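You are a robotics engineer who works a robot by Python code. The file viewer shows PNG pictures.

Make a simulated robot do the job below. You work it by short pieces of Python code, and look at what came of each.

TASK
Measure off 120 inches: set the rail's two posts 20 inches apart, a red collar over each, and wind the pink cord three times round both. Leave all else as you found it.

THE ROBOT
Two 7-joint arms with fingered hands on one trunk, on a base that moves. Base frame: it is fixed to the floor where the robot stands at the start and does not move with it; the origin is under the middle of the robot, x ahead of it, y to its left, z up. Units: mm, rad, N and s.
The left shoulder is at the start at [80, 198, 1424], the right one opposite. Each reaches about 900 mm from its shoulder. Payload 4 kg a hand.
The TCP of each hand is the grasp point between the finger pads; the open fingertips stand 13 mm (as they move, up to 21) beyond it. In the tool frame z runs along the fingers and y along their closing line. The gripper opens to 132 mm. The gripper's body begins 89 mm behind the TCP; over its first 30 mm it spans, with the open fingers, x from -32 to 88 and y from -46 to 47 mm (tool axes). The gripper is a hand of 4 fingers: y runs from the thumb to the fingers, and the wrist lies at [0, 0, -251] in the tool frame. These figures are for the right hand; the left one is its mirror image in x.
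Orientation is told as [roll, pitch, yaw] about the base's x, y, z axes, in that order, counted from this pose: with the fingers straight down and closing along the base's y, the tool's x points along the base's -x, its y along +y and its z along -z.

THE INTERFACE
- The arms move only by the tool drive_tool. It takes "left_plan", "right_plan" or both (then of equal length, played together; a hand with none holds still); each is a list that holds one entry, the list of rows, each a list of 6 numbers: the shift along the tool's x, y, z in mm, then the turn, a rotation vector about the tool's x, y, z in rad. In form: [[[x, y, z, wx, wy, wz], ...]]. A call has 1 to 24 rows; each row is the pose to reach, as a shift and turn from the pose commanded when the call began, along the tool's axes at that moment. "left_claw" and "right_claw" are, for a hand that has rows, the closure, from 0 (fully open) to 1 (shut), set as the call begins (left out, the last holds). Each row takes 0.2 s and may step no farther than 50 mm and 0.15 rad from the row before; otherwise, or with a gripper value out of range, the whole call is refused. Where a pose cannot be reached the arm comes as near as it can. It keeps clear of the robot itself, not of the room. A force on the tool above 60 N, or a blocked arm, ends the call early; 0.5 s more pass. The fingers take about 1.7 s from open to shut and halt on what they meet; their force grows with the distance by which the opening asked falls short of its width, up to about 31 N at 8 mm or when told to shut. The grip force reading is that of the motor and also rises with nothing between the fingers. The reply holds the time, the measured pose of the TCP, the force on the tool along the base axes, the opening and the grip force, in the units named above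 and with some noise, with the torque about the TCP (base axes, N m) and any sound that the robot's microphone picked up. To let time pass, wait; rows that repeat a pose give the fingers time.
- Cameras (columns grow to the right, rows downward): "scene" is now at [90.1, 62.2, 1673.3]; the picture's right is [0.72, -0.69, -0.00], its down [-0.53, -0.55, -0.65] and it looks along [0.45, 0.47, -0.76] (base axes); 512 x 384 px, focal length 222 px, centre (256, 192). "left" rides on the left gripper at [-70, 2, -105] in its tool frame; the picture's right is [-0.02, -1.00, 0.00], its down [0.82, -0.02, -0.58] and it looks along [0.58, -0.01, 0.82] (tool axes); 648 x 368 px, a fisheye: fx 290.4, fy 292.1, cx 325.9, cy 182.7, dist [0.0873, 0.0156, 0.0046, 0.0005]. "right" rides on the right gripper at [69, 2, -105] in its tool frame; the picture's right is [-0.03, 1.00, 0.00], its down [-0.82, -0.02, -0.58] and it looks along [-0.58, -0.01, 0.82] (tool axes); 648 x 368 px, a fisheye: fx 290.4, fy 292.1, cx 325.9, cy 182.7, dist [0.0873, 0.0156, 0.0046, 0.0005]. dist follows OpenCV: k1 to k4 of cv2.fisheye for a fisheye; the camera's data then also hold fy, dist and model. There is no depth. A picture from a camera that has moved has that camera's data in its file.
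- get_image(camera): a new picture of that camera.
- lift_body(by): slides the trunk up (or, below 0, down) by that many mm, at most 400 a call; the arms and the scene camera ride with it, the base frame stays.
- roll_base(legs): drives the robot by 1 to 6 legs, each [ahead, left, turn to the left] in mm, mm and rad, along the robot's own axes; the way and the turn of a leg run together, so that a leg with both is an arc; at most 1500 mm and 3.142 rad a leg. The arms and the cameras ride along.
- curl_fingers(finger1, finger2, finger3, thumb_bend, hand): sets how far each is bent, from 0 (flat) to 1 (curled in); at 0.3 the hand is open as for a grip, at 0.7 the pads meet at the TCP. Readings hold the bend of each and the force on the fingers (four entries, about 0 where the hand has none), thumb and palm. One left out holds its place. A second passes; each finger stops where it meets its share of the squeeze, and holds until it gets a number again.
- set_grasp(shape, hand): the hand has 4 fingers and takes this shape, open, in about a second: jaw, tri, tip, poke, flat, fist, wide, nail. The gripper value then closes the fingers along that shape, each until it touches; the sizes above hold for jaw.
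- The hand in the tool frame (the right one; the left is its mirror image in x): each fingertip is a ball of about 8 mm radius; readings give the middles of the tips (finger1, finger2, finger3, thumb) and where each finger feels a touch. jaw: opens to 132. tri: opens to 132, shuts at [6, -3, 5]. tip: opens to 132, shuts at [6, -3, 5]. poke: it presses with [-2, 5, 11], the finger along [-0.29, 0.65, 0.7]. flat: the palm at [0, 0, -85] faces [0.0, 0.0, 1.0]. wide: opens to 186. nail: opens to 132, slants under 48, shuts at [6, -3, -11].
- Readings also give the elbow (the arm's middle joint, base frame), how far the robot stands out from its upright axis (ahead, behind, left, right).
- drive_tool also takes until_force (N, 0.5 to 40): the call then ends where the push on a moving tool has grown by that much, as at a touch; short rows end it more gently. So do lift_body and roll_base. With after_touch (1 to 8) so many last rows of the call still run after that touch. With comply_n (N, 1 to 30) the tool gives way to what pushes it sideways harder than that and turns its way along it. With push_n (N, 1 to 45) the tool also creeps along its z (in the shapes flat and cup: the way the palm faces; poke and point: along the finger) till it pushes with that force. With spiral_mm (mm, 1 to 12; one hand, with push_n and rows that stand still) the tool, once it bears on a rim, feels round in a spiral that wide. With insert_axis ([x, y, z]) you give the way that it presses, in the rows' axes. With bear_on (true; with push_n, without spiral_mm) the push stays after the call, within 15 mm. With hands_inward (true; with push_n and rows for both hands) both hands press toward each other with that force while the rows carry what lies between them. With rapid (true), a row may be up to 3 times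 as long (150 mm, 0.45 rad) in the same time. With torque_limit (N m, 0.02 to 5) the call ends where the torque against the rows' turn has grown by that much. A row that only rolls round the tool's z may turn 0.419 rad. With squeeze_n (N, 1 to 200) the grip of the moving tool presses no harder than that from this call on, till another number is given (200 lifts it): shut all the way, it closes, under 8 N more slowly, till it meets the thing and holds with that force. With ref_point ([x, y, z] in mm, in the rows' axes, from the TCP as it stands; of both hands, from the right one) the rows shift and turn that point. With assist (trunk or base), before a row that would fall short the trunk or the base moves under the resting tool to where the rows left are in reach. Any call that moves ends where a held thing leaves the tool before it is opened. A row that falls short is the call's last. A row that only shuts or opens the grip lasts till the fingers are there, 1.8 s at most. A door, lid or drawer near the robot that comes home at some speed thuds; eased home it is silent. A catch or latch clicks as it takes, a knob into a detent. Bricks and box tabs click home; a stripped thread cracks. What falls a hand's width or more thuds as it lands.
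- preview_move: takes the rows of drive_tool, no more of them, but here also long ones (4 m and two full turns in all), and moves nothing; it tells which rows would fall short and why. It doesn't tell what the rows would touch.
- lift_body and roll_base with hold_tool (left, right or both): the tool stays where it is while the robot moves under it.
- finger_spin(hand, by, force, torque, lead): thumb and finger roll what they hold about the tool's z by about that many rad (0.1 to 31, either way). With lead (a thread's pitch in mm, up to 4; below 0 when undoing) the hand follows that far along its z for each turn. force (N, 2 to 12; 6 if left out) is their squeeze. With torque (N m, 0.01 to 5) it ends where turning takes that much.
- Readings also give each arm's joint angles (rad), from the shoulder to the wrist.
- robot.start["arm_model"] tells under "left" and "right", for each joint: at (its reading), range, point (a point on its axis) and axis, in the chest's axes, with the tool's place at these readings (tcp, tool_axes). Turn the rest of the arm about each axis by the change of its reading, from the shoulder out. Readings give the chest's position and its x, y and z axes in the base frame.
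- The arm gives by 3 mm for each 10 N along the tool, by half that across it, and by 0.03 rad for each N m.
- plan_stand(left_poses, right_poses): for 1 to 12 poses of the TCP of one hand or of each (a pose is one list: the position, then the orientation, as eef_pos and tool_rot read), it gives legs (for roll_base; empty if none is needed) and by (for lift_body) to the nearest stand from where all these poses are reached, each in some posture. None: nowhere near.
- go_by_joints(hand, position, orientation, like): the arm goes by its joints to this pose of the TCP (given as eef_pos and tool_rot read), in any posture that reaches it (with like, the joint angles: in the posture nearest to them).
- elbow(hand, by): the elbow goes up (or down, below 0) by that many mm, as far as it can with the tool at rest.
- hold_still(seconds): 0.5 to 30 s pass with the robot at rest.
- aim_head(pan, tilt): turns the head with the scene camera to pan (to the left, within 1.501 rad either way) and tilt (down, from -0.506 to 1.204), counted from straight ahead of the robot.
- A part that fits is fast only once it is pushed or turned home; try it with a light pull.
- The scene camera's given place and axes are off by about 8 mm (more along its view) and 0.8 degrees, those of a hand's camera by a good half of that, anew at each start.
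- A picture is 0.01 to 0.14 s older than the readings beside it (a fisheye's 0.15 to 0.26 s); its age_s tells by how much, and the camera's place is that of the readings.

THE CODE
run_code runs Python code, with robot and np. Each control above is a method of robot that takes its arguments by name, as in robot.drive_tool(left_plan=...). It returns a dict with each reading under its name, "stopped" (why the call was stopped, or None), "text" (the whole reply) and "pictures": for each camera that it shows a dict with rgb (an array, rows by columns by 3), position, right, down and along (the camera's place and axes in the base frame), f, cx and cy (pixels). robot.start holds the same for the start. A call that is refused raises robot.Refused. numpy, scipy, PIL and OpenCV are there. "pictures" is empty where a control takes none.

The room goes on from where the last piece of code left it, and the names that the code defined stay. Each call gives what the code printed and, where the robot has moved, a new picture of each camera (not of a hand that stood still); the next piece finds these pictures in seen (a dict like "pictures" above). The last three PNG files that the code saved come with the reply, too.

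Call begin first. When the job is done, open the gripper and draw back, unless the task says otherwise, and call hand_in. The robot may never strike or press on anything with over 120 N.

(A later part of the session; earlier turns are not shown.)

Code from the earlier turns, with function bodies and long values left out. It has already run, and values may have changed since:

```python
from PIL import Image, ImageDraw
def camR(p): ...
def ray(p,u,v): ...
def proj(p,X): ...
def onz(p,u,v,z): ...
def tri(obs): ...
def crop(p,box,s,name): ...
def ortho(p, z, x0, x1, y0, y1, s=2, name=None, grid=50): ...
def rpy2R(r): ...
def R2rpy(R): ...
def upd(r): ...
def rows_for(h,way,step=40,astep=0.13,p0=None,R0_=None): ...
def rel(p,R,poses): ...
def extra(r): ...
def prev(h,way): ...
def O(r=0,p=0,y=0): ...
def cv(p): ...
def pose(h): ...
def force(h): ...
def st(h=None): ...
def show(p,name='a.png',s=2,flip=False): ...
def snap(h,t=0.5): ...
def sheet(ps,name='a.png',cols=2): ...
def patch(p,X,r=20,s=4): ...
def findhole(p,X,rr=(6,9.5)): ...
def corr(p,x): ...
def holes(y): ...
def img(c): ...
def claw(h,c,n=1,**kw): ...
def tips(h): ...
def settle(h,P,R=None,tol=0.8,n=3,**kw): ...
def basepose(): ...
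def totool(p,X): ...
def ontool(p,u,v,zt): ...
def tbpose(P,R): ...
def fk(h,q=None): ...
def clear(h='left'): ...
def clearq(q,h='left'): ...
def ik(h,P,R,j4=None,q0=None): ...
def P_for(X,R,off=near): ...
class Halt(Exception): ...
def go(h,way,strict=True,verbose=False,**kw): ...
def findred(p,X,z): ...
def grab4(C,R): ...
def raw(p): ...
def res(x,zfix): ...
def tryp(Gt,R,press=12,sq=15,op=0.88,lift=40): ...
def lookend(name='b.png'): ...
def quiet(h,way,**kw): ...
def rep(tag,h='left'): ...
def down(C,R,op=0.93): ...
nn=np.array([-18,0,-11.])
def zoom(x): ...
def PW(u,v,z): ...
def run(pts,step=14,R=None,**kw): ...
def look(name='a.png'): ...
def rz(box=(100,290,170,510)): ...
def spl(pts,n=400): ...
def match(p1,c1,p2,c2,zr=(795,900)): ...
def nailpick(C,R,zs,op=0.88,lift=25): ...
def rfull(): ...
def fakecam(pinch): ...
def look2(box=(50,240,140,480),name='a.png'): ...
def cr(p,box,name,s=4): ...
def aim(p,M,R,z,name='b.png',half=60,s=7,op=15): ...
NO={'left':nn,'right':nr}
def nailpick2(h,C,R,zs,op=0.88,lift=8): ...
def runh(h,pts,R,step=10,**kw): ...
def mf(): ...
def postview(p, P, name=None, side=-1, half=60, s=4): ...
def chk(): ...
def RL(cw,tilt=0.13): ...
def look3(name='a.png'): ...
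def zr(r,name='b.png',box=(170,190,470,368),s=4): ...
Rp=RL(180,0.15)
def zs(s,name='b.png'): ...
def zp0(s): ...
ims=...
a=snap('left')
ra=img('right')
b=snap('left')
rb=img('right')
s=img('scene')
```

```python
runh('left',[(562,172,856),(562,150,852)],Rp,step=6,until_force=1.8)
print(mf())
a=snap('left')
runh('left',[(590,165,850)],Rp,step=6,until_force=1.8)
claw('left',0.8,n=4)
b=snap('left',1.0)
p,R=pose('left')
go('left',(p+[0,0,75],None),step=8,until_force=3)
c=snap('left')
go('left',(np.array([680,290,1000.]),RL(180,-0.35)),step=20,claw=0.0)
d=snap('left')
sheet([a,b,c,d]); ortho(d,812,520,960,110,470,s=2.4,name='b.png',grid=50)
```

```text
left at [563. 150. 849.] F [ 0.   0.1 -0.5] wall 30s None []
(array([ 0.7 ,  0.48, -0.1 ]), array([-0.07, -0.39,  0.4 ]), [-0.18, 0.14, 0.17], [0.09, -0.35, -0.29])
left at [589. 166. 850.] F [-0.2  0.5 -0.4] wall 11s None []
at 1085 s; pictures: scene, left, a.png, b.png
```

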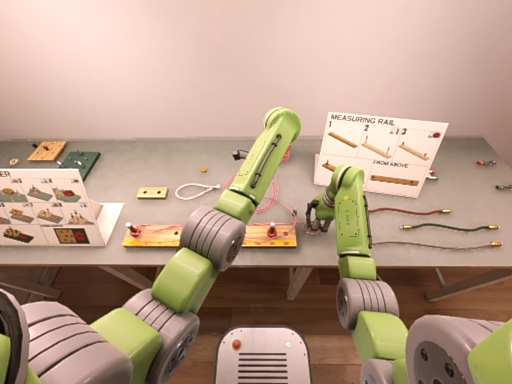

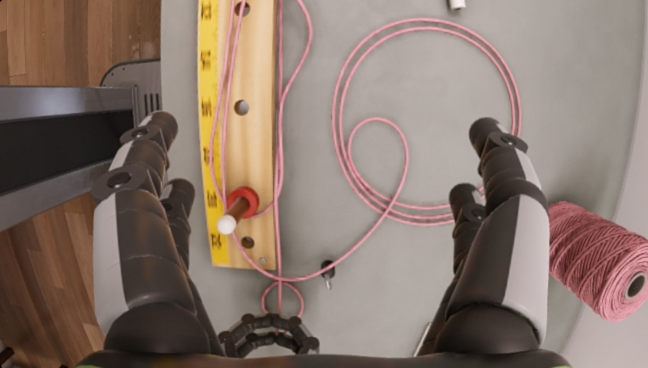

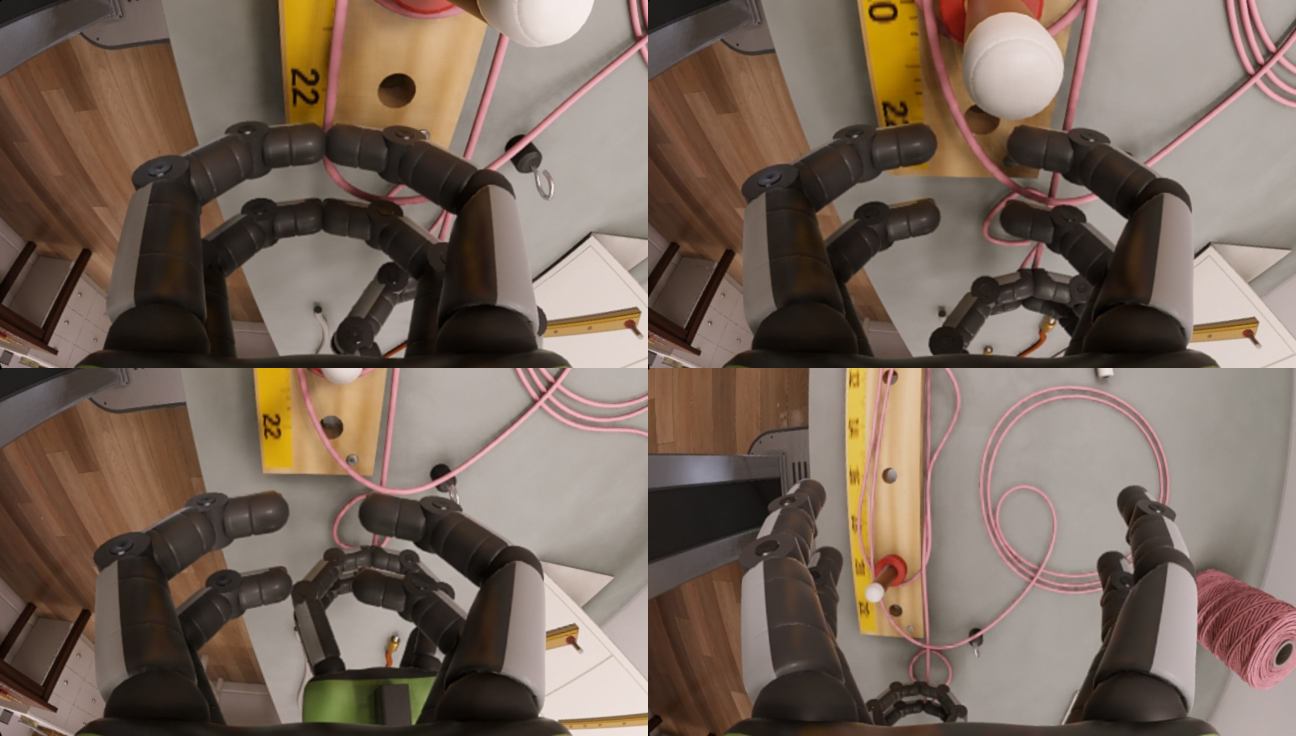

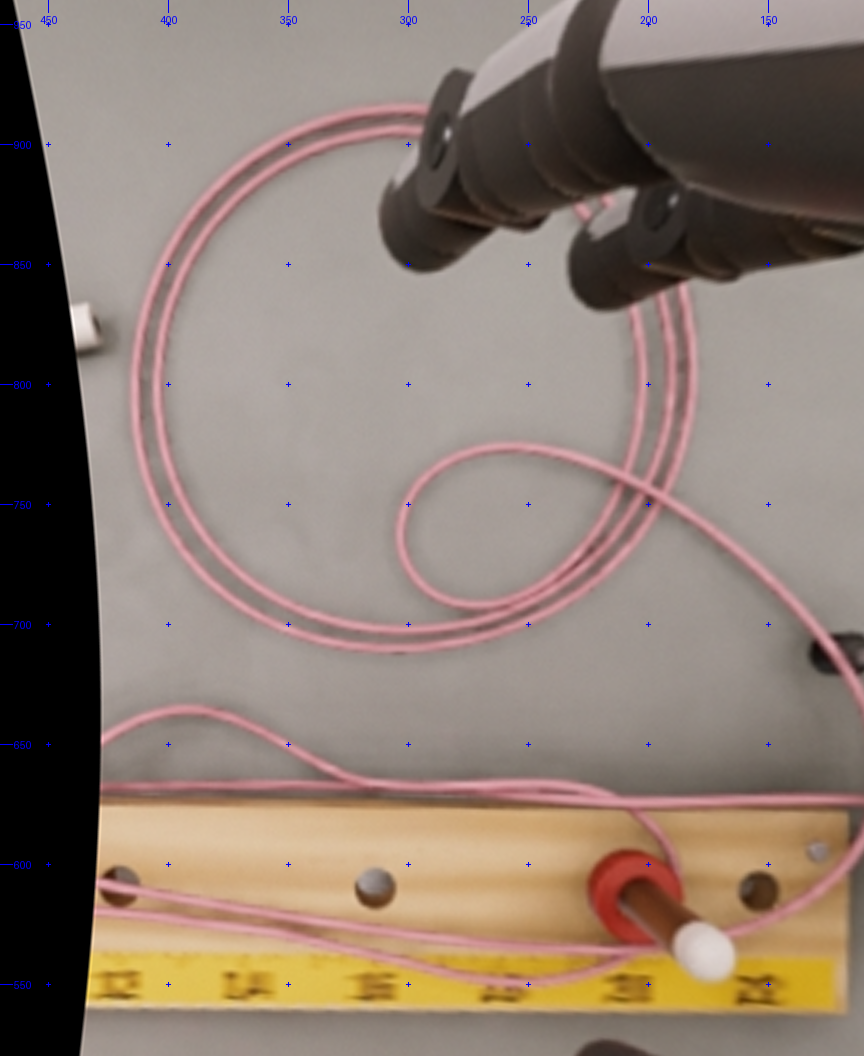

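```python
r=img('right')
go('left',(np.array([715,200,925.]),RL(180,0.15)),step=20)
a=snap('left')
go('left',(np.array([700,175,940.]),RL(120,0.15)),step=20)
b=snap('left')
def crp(p,X,w=81,h=46):
    x,y=proj(p,np.array(X,float)); x=int(np.clip(x,w,648-w)); y=int(np.clip(y,h,368-h))
    return np.array(Image.fromarray(p['rgb'][y-h:y+h,x-w:x+w]).resize((648,368),Image.BICUBIC))
H=(690,119,830)
sheet([crp(a,H),crp(b,H),crp(r,H)[::-1,::-1],a])
print(a['position'],b['position'])
```

```text
[ 716.748  284.222 1019.909] [ 626.782  220.1   1039.613]
at 1090 s; pictures: scene, left, a.png
```

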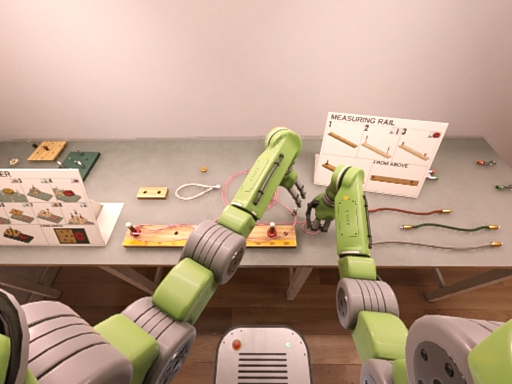

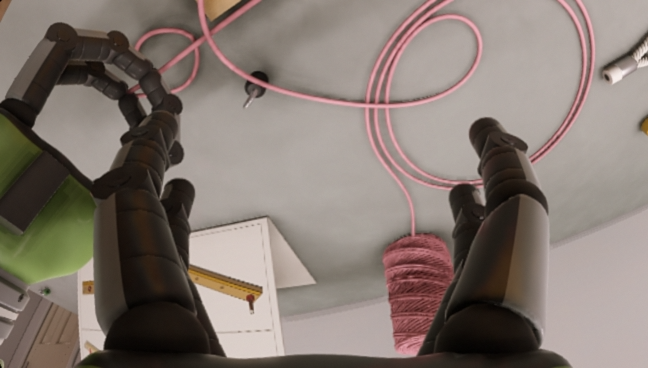

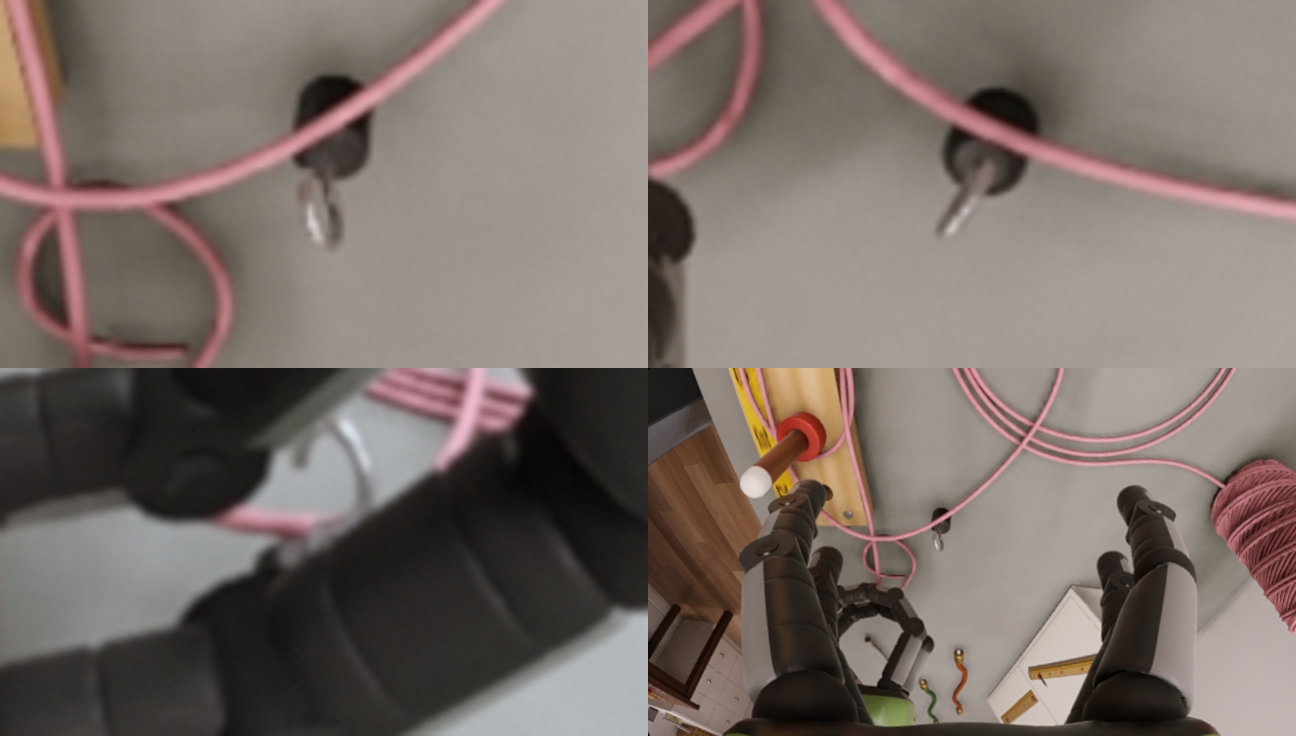

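```python
Rp=RL(90,0.17); M=np.array([745,303.])
go('left',[(P_for((M[0],M[1],910),Rp,nn),Rp)],step=20,claw=0.88)
go('left',[(P_for((M[0],M[1],855),Rp,nn),Rp)],step=8,until_force=3)
print(tips('left').round(1))
a=snap('left'); aim(a,M,Rp,804.5)
```

```text
[[743.8 287.2 853.9]
 [779.  287.  859.6]
 [778.9 319.1 858.6]
 [744.1 319.6 853.4]]
at 1095 s; pictures: scene, left, b.png
```

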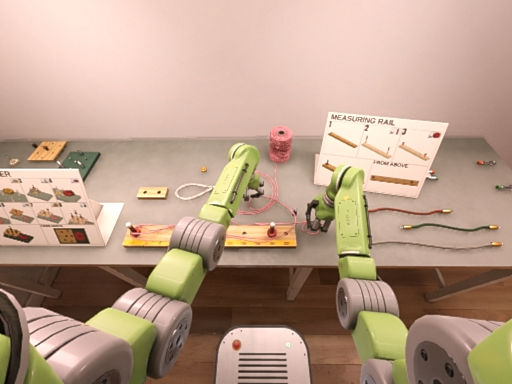

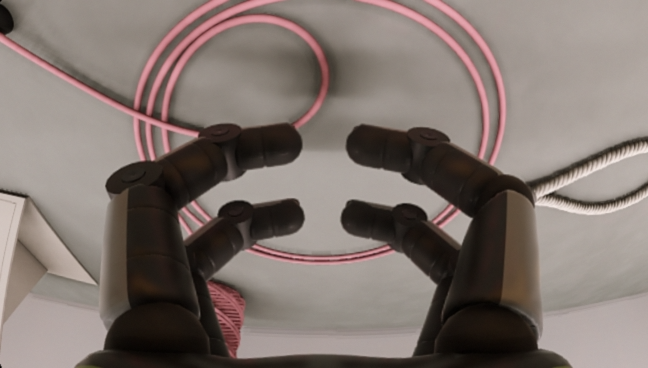

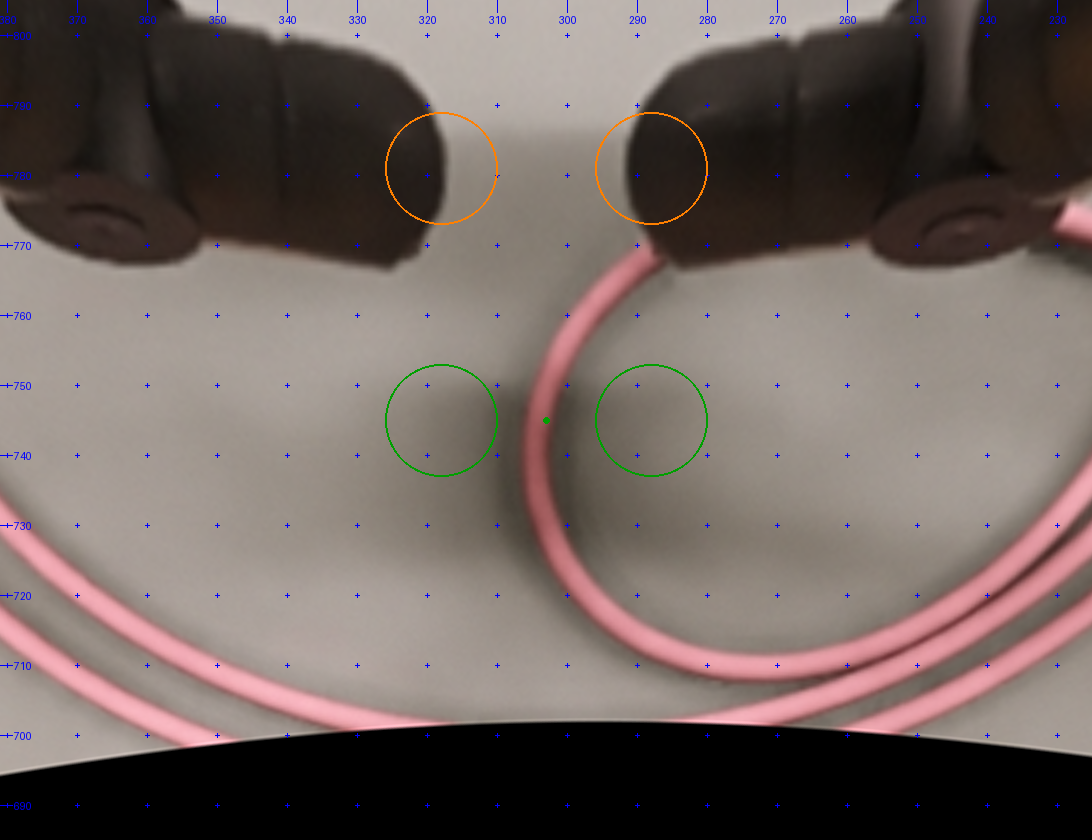

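```python
M=np.array([737,304.])
go('left',[(P_for((M[0],M[1],828),Rp,nn),Rp)],step=4,astep=0.05,until_force=2.5); rep('hover')
nailpick2('left',M,Rp,807,lift=6)
runh('left',[(730,345,826)],Rp,step=6,until_force=1.8)
l,r,s=look3('b.png')
```

```text
hover tipz [831.  830.5] y [ 16.1 -16.3] F [ 1.1 -0.3 -0.1] ff [0.0, 0.1, 0.1, 0.0, 0.0, 0.0] gf 0.1 w 15.6
down tipz [809.6 809.1] y [ 16.1 -16.3] F [0.7 0.8 1.1] ff [0.2, 0.0, 0.0, 0.1, 0.1, 0.0] gf 0.0 w 15.6
press tipz [809.2 808.7] y [ 16.1 -16.3] F [-0.6  0.5  4. ] ff [1.2, 0.0, 0.1, 0.0, 1.8, 0.0] gf 0.1 w 15.9
shut tipz [808.3 808. ] y [ 7.  -8.2] F [ 0.3 -1.   3.5] ff [1.6, 0.0, 0.0, 0.0, 2.4, 0.0] gf 4.9 w 0.0
up tipz [815.9 815.5] y [ 6.1 -7.1] F [-0.1  0.2  0.3] ff [0.0, 0.0, 0.1, 0.1, 0.1, 0.0] gf 11.1 w 0.0
up tipz [822.4 822. ] y [ 6.1 -7.1] F [0.  0.6 0.1] ff [0.0, 0.0, 0.1, 0.1, 0.1, 0.1] gf 11.5 w 0.0
left at [728. 346. 825.] F [-0.4 -0.  -0.8] wall 18s None []
at 1111 s; pictures: scene, left, a.png, b.png
```

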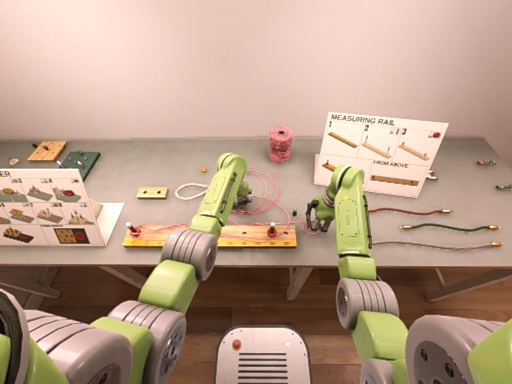

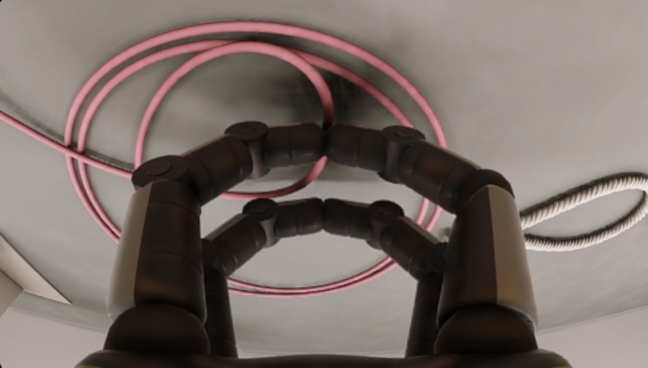

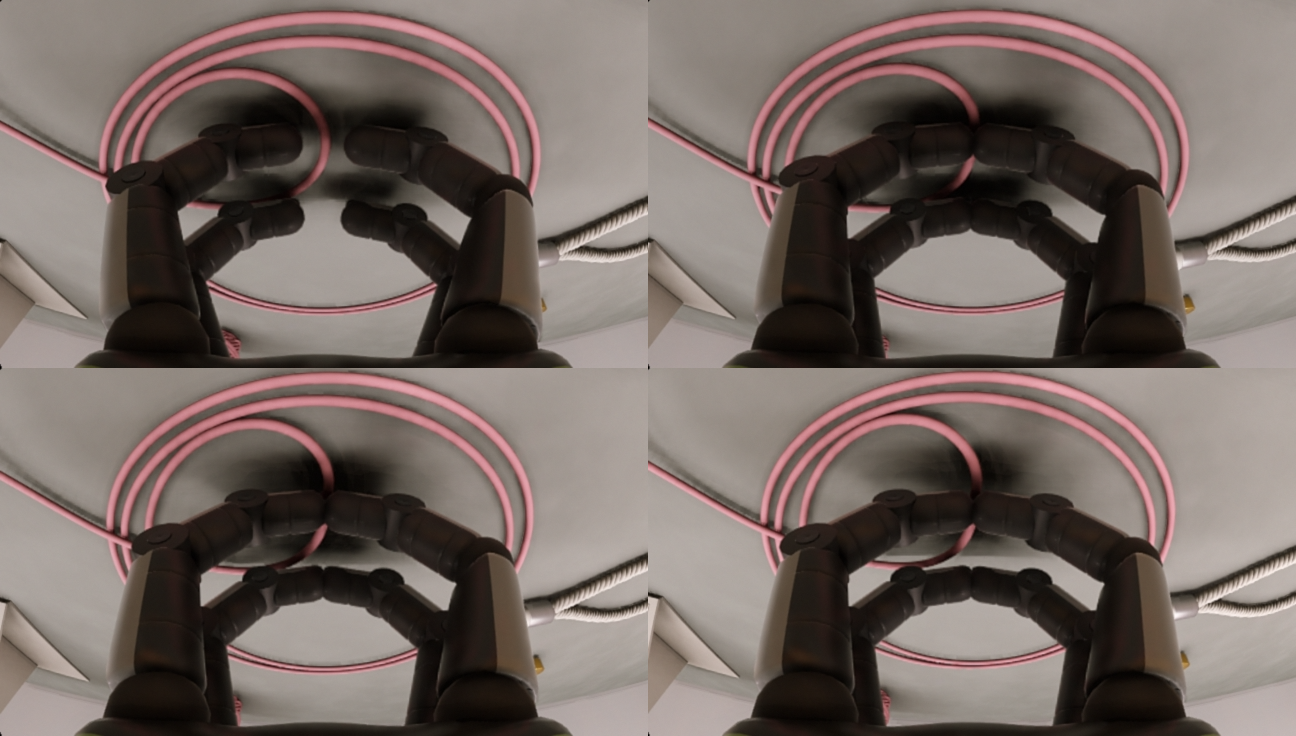

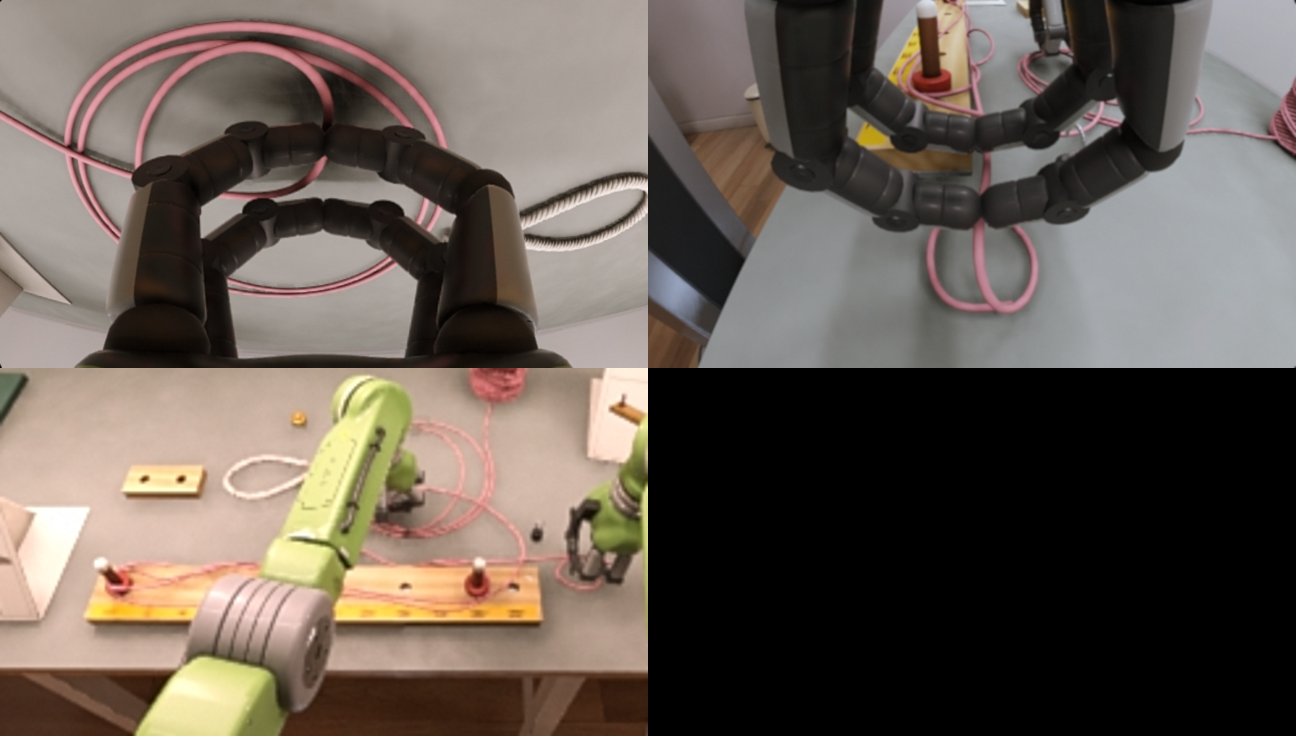

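```python
runh('left',[(715,385,850),(690,470,850),(685,535,848)],Rp,step=8,until_force=1.8)
l,r,s=look3(); zr(r); zs(s,'c.png')
```

```text
left at [684. 538. 845.] F [-0.5 -1.3  0.2] wall 54s None []
at 1122 s; pictures: scene, left, a.png, b.png, c.png
```

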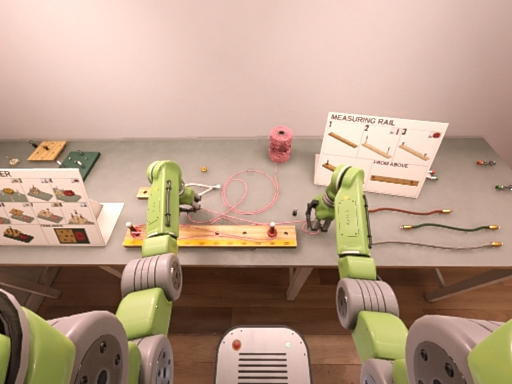

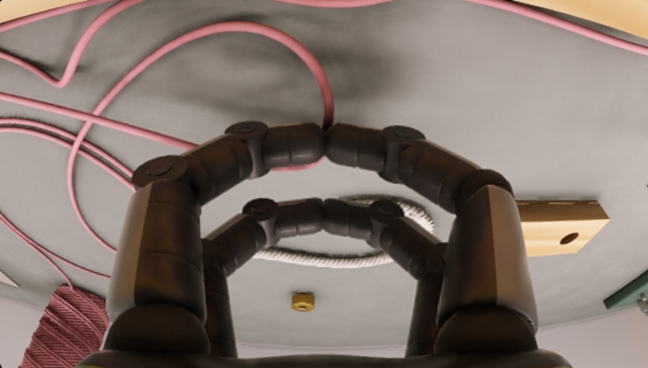

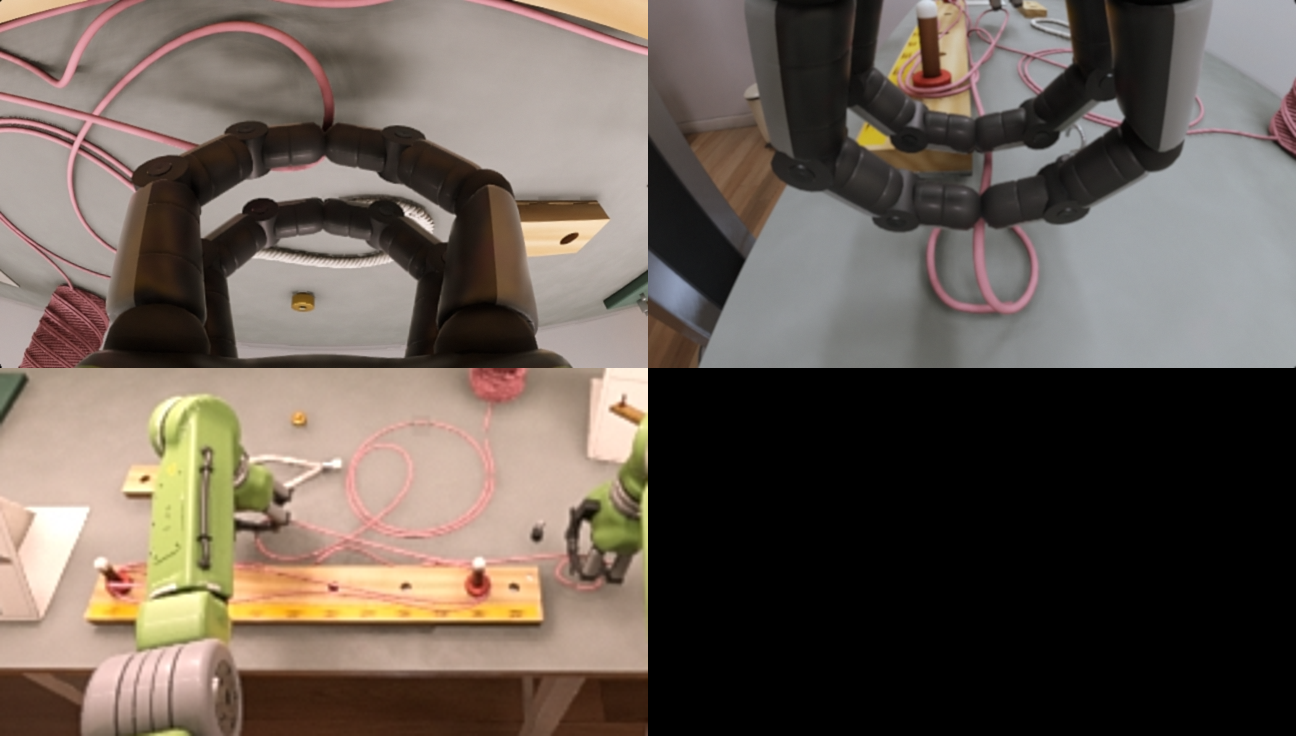

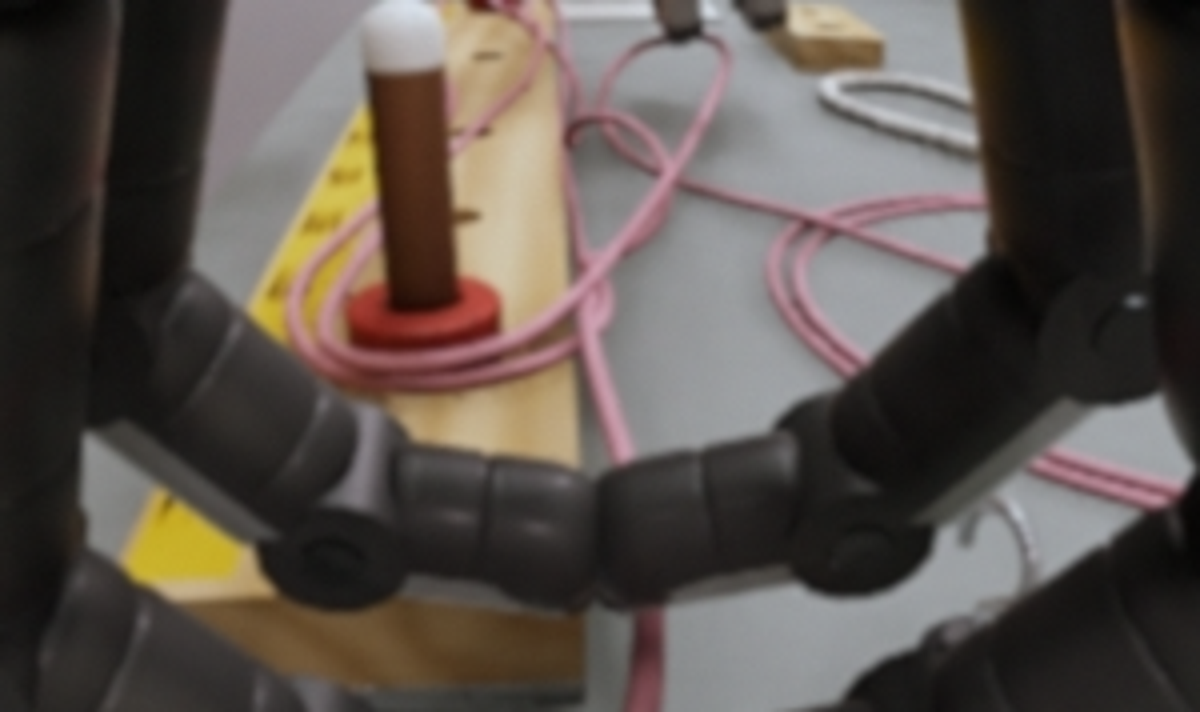

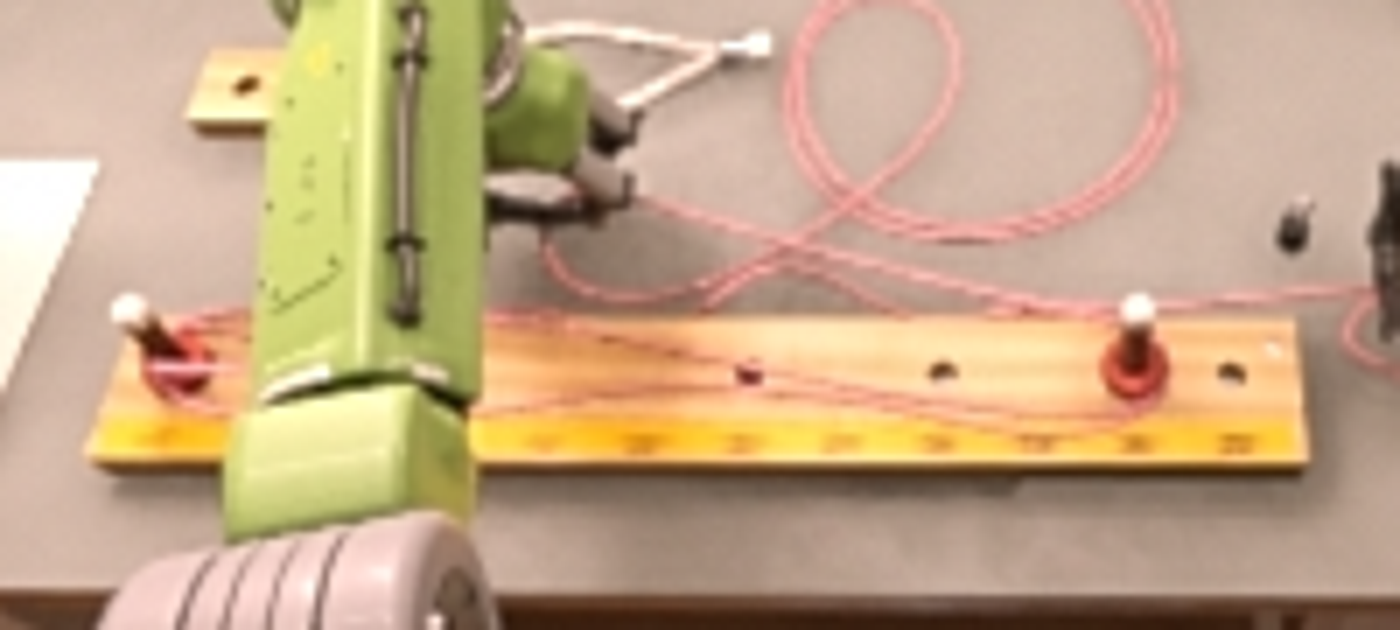

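```python
runh('left',[(722,525,838),(725,515,828)],Rp,step=6,until_force=1.8)
claw('left',0.78,n=4)
b=snap('left',1.0)
p,R=pose('left')
go('left',(p+[0,0,60],None),step=8,until_force=3)
c=snap('left')
go('left',(np.array([700,430,980.]),RL(0,-0.45)),step=20,claw=0.0)
d=snap('left')
sheet([b,c,d]); ortho(d,806,590,900,270,590,s=3.6,name='b.png',grid=20)
```

```text
left at [725. 513. 827.] F [-0.3  0.1 -0.1] wall 13s None []
at 1134 s; pictures: scene, left, a.png, b.png
```

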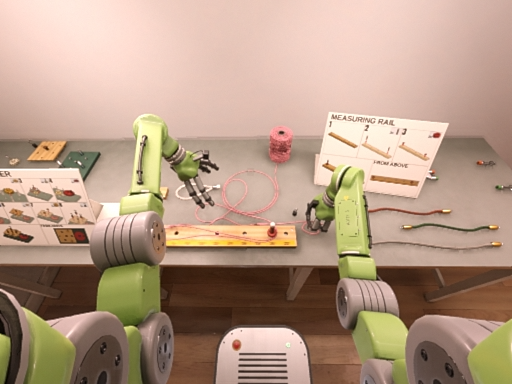

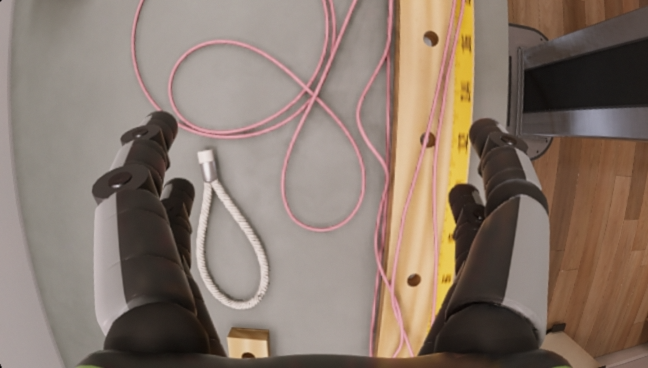

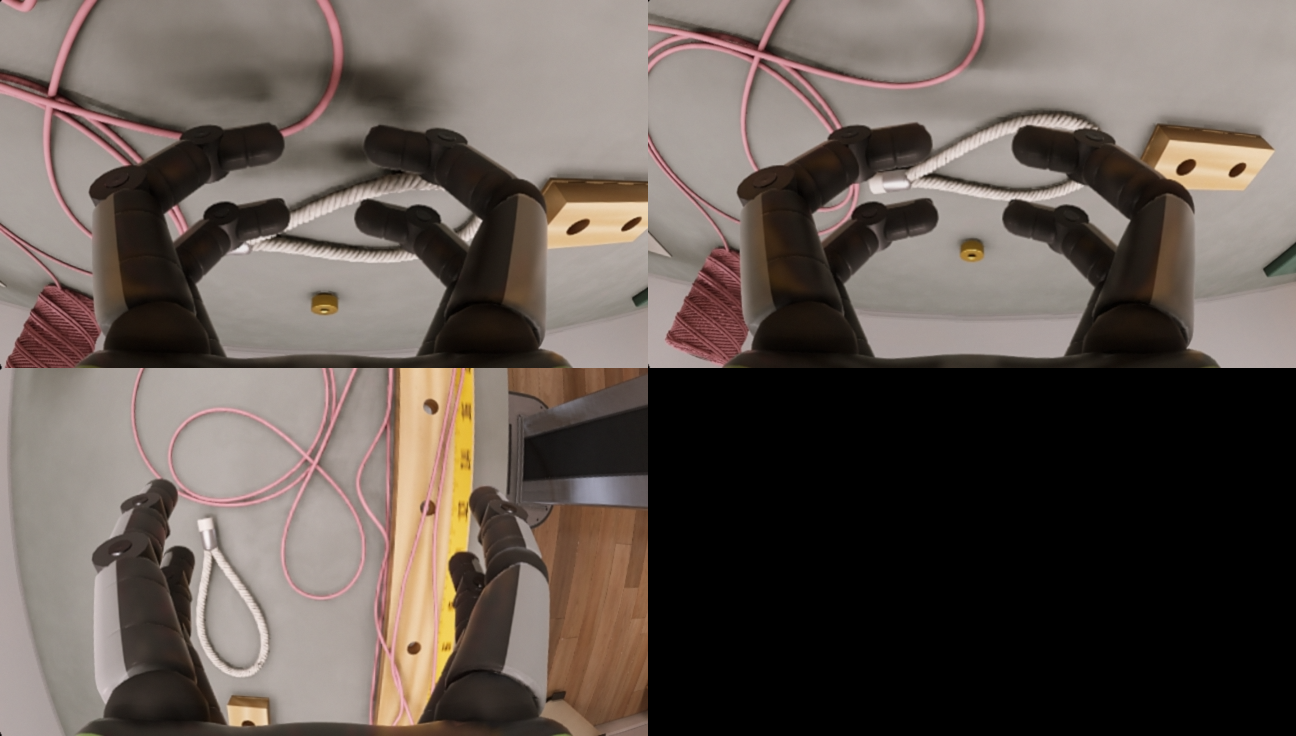

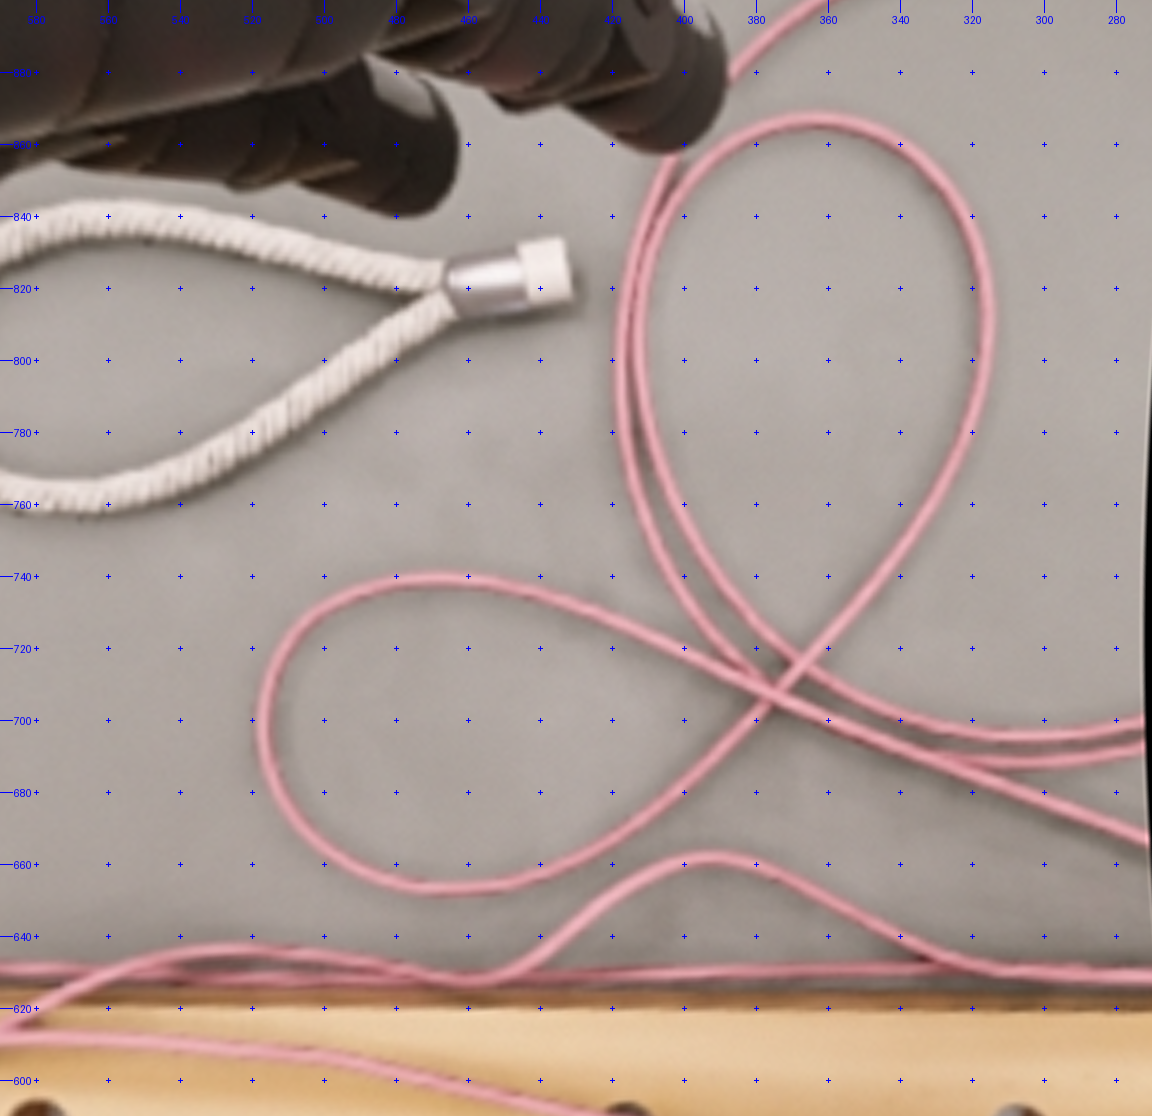

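```python
Rp=RL(135,0.17); M=np.array([736,348.])
go('left',[(np.array([720,390,960.]),RL(70,0.0))],step=25,claw=0.88)
go('left',[(P_for((M[0],M[1],910),Rp,nn),Rp)],step=20)
go('left',[(P_for((M[0],M[1],855),Rp,nn),Rp)],step=8,until_force=3)
print(tips('left').round(1))
a=snap('left'); aim(a,M,Rp,805.5)
```

```text
[[724.7 336.2 853.2]
 [748.7 310.9 858.8]
 [772.3 333.4 859.7]
 [747.  357.8 851.5]]
at 1142 s; pictures: scene, left, b.png
```

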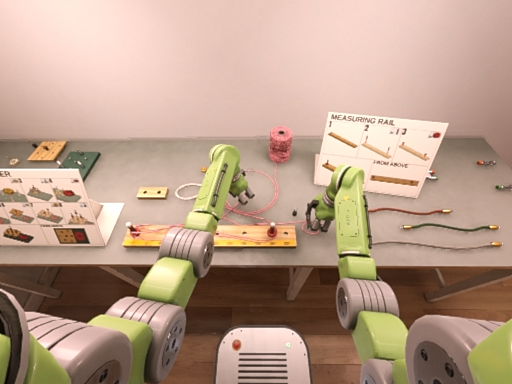

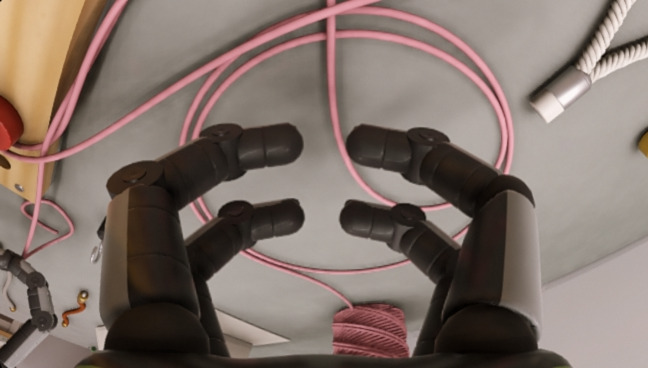

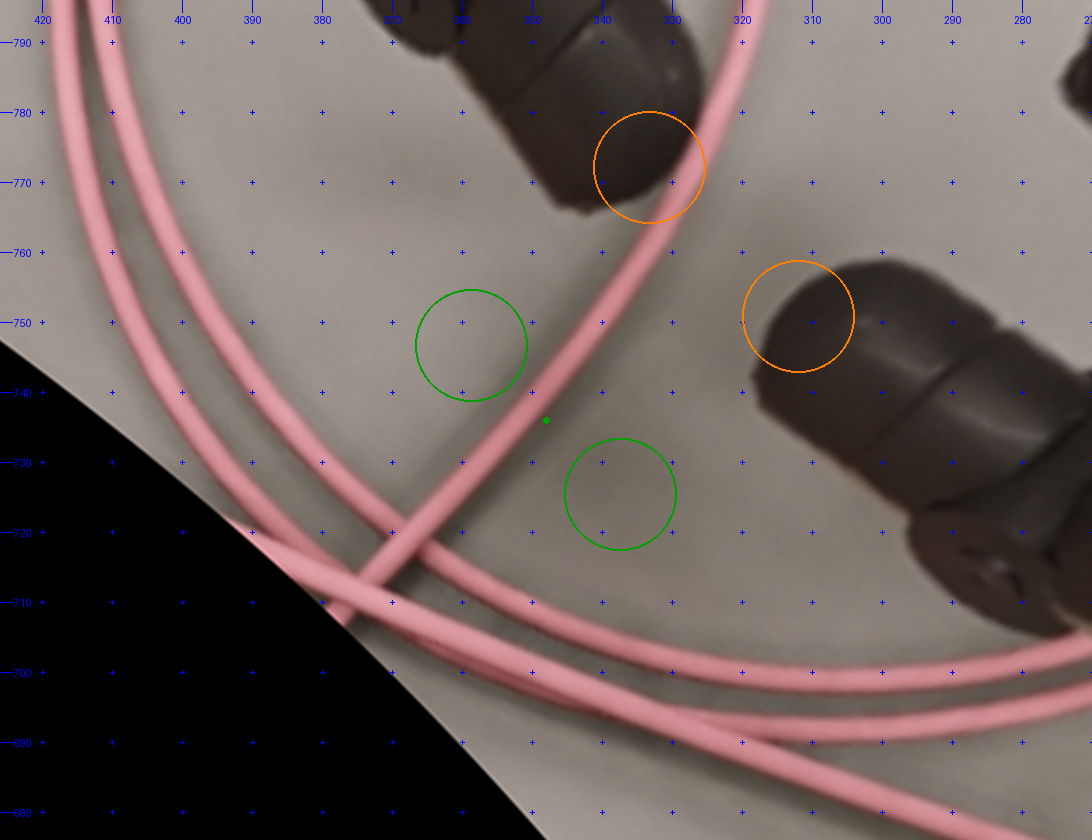

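```python
M=np.array([738,349.])
go('left',[(P_for((M[0],M[1],828),Rp,nn),Rp)],step=4,astep=0.05,until_force=2.5); rep('hover')
nailpick2('left',M,Rp,807,lift=25)
```

```text
hover tipz [828.5 826.8] y [ 15.2 -15.9] F [-0.   1.  -0.8] ff [0.0, 0.1, 0.0, 0.1, 0.0, 0.1] gf 0.1 w 14.2
down tipz [808.6 807.9] y [ 15.2 -16.3] F [-0.1 -0.8  2.2] ff [1.1, 0.0, 0.0, 0.0, 2.0, 0.0] gf 0.0 w 14.4
press tipz [807.9 807.3] y [ 15.8 -15.5] F [ 0.  -0.5  3.6] ff [2.0, 0.0, 0.1, 0.0, 1.5, 0.0] gf 0.0 w 15.8
shut tipz [808.4 807.7] y [ 7.4 -8.4] F [-0.4  0.2  4.3] ff [1.2, 0.0, 0.0, 0.0, 2.6, 0.0] gf 5.6 w 0.0
up tipz [815.8 815.7] y [ 5.3 -6.5] F [1.  0.1 0.1] ff [0.0, 0.1, 0.0, 0.1, 0.1, 0.0] gf 11.3 w 0.0
up tipz [841.9 841.8] y [ 5.3 -6.5] F [-0.4  0.1 -0.8] ff [0.0, 0.1, 0.0, 0.0, 0.0, 0.0] gf 11.0 w 0.0
at 1155 s; pictures: scene, left, a.png
```

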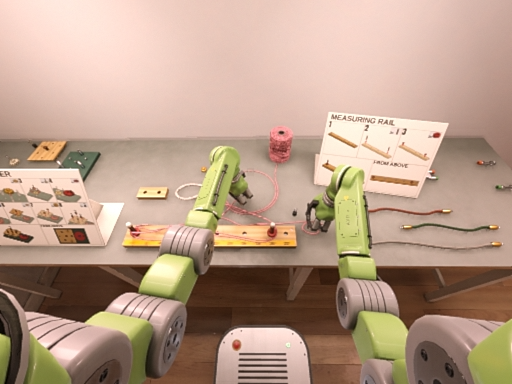

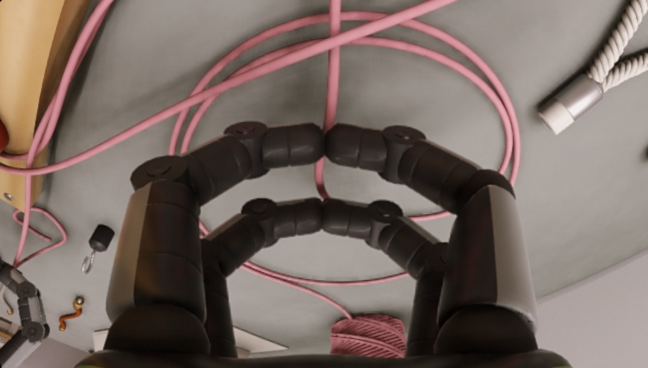

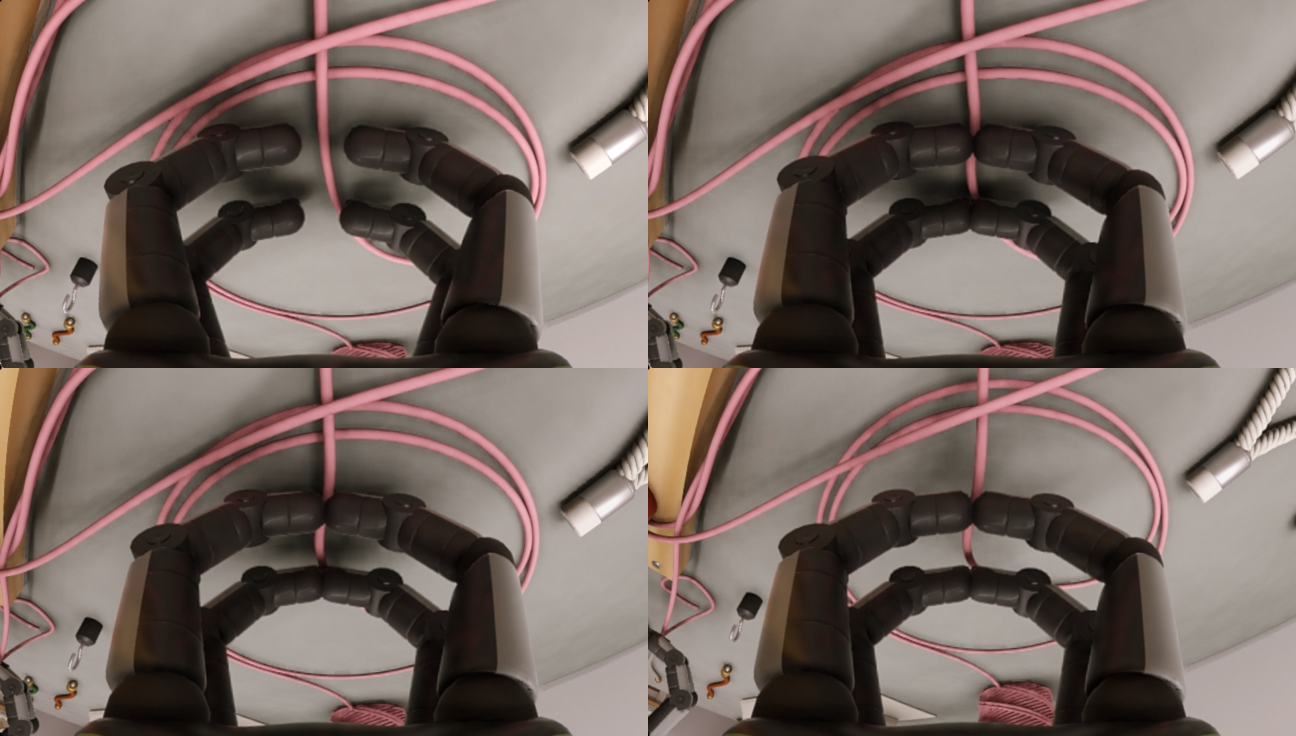

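```python
import time
look3()
```

```text
at 1155 s; pictures: scene, a.png
```

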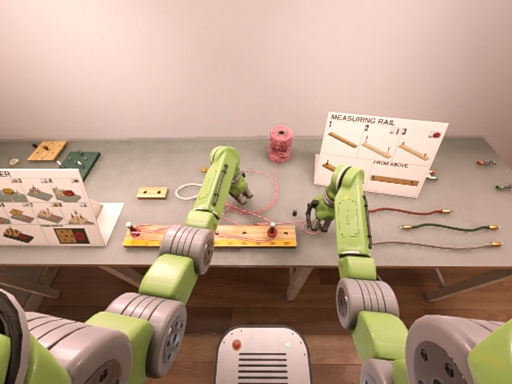

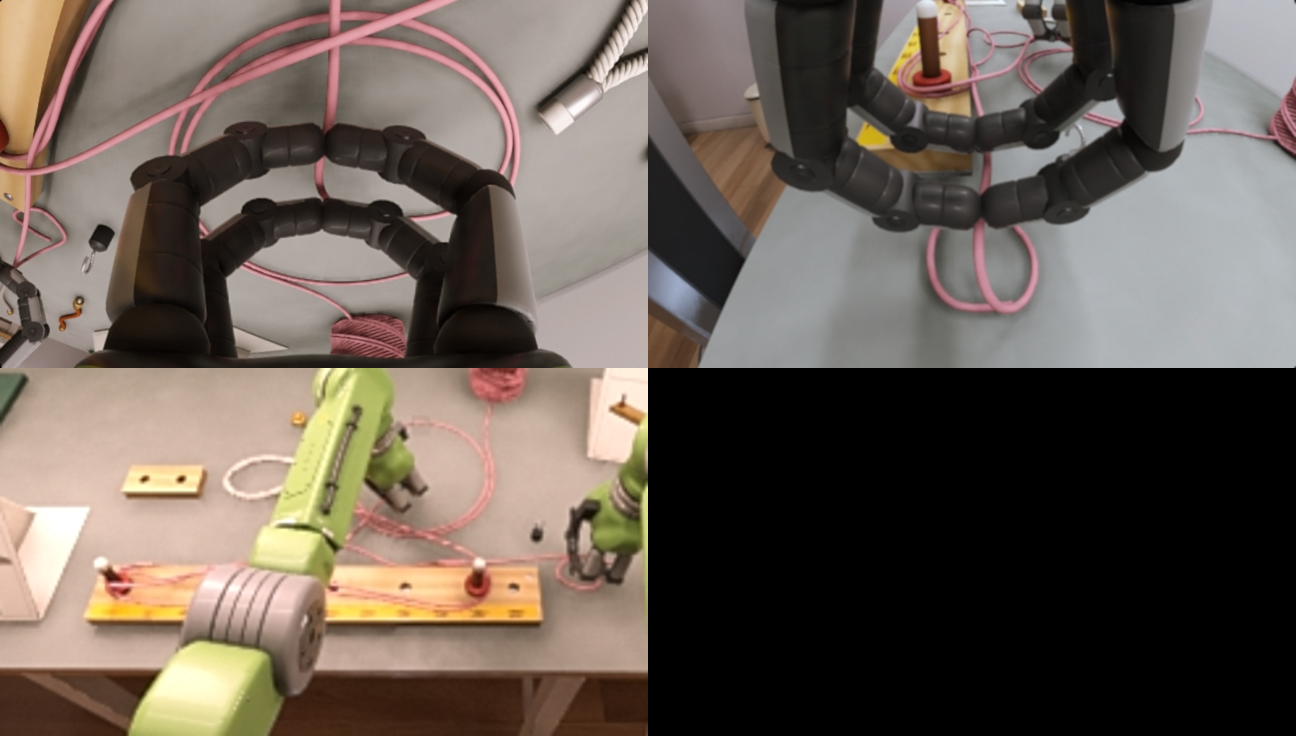

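```python
print(NO, pose('left')[0].round(), tips('left').round())
l=snap('left')
ortho(l,806,560,900,150,700,s=2.2,name='b.png',grid=50)
print(mf())
```

```text
{'left': array([-18.,   0., -11.]), 'right': array([ 18.,   0., -11.])} [752. 334. 835.] [[735. 344. 842.]
 [760. 320. 848.]
 [766. 327. 848.]
 [742. 353. 842.]]
(array([-0.72,  0.54,  0.  ]), array([-0.25, -0.26, -0.1 ]), [-0.03, 0.03, -0.05], [-0.14, 0.36, -0.16])
at 1157 s; pictures: scene, b.png
```

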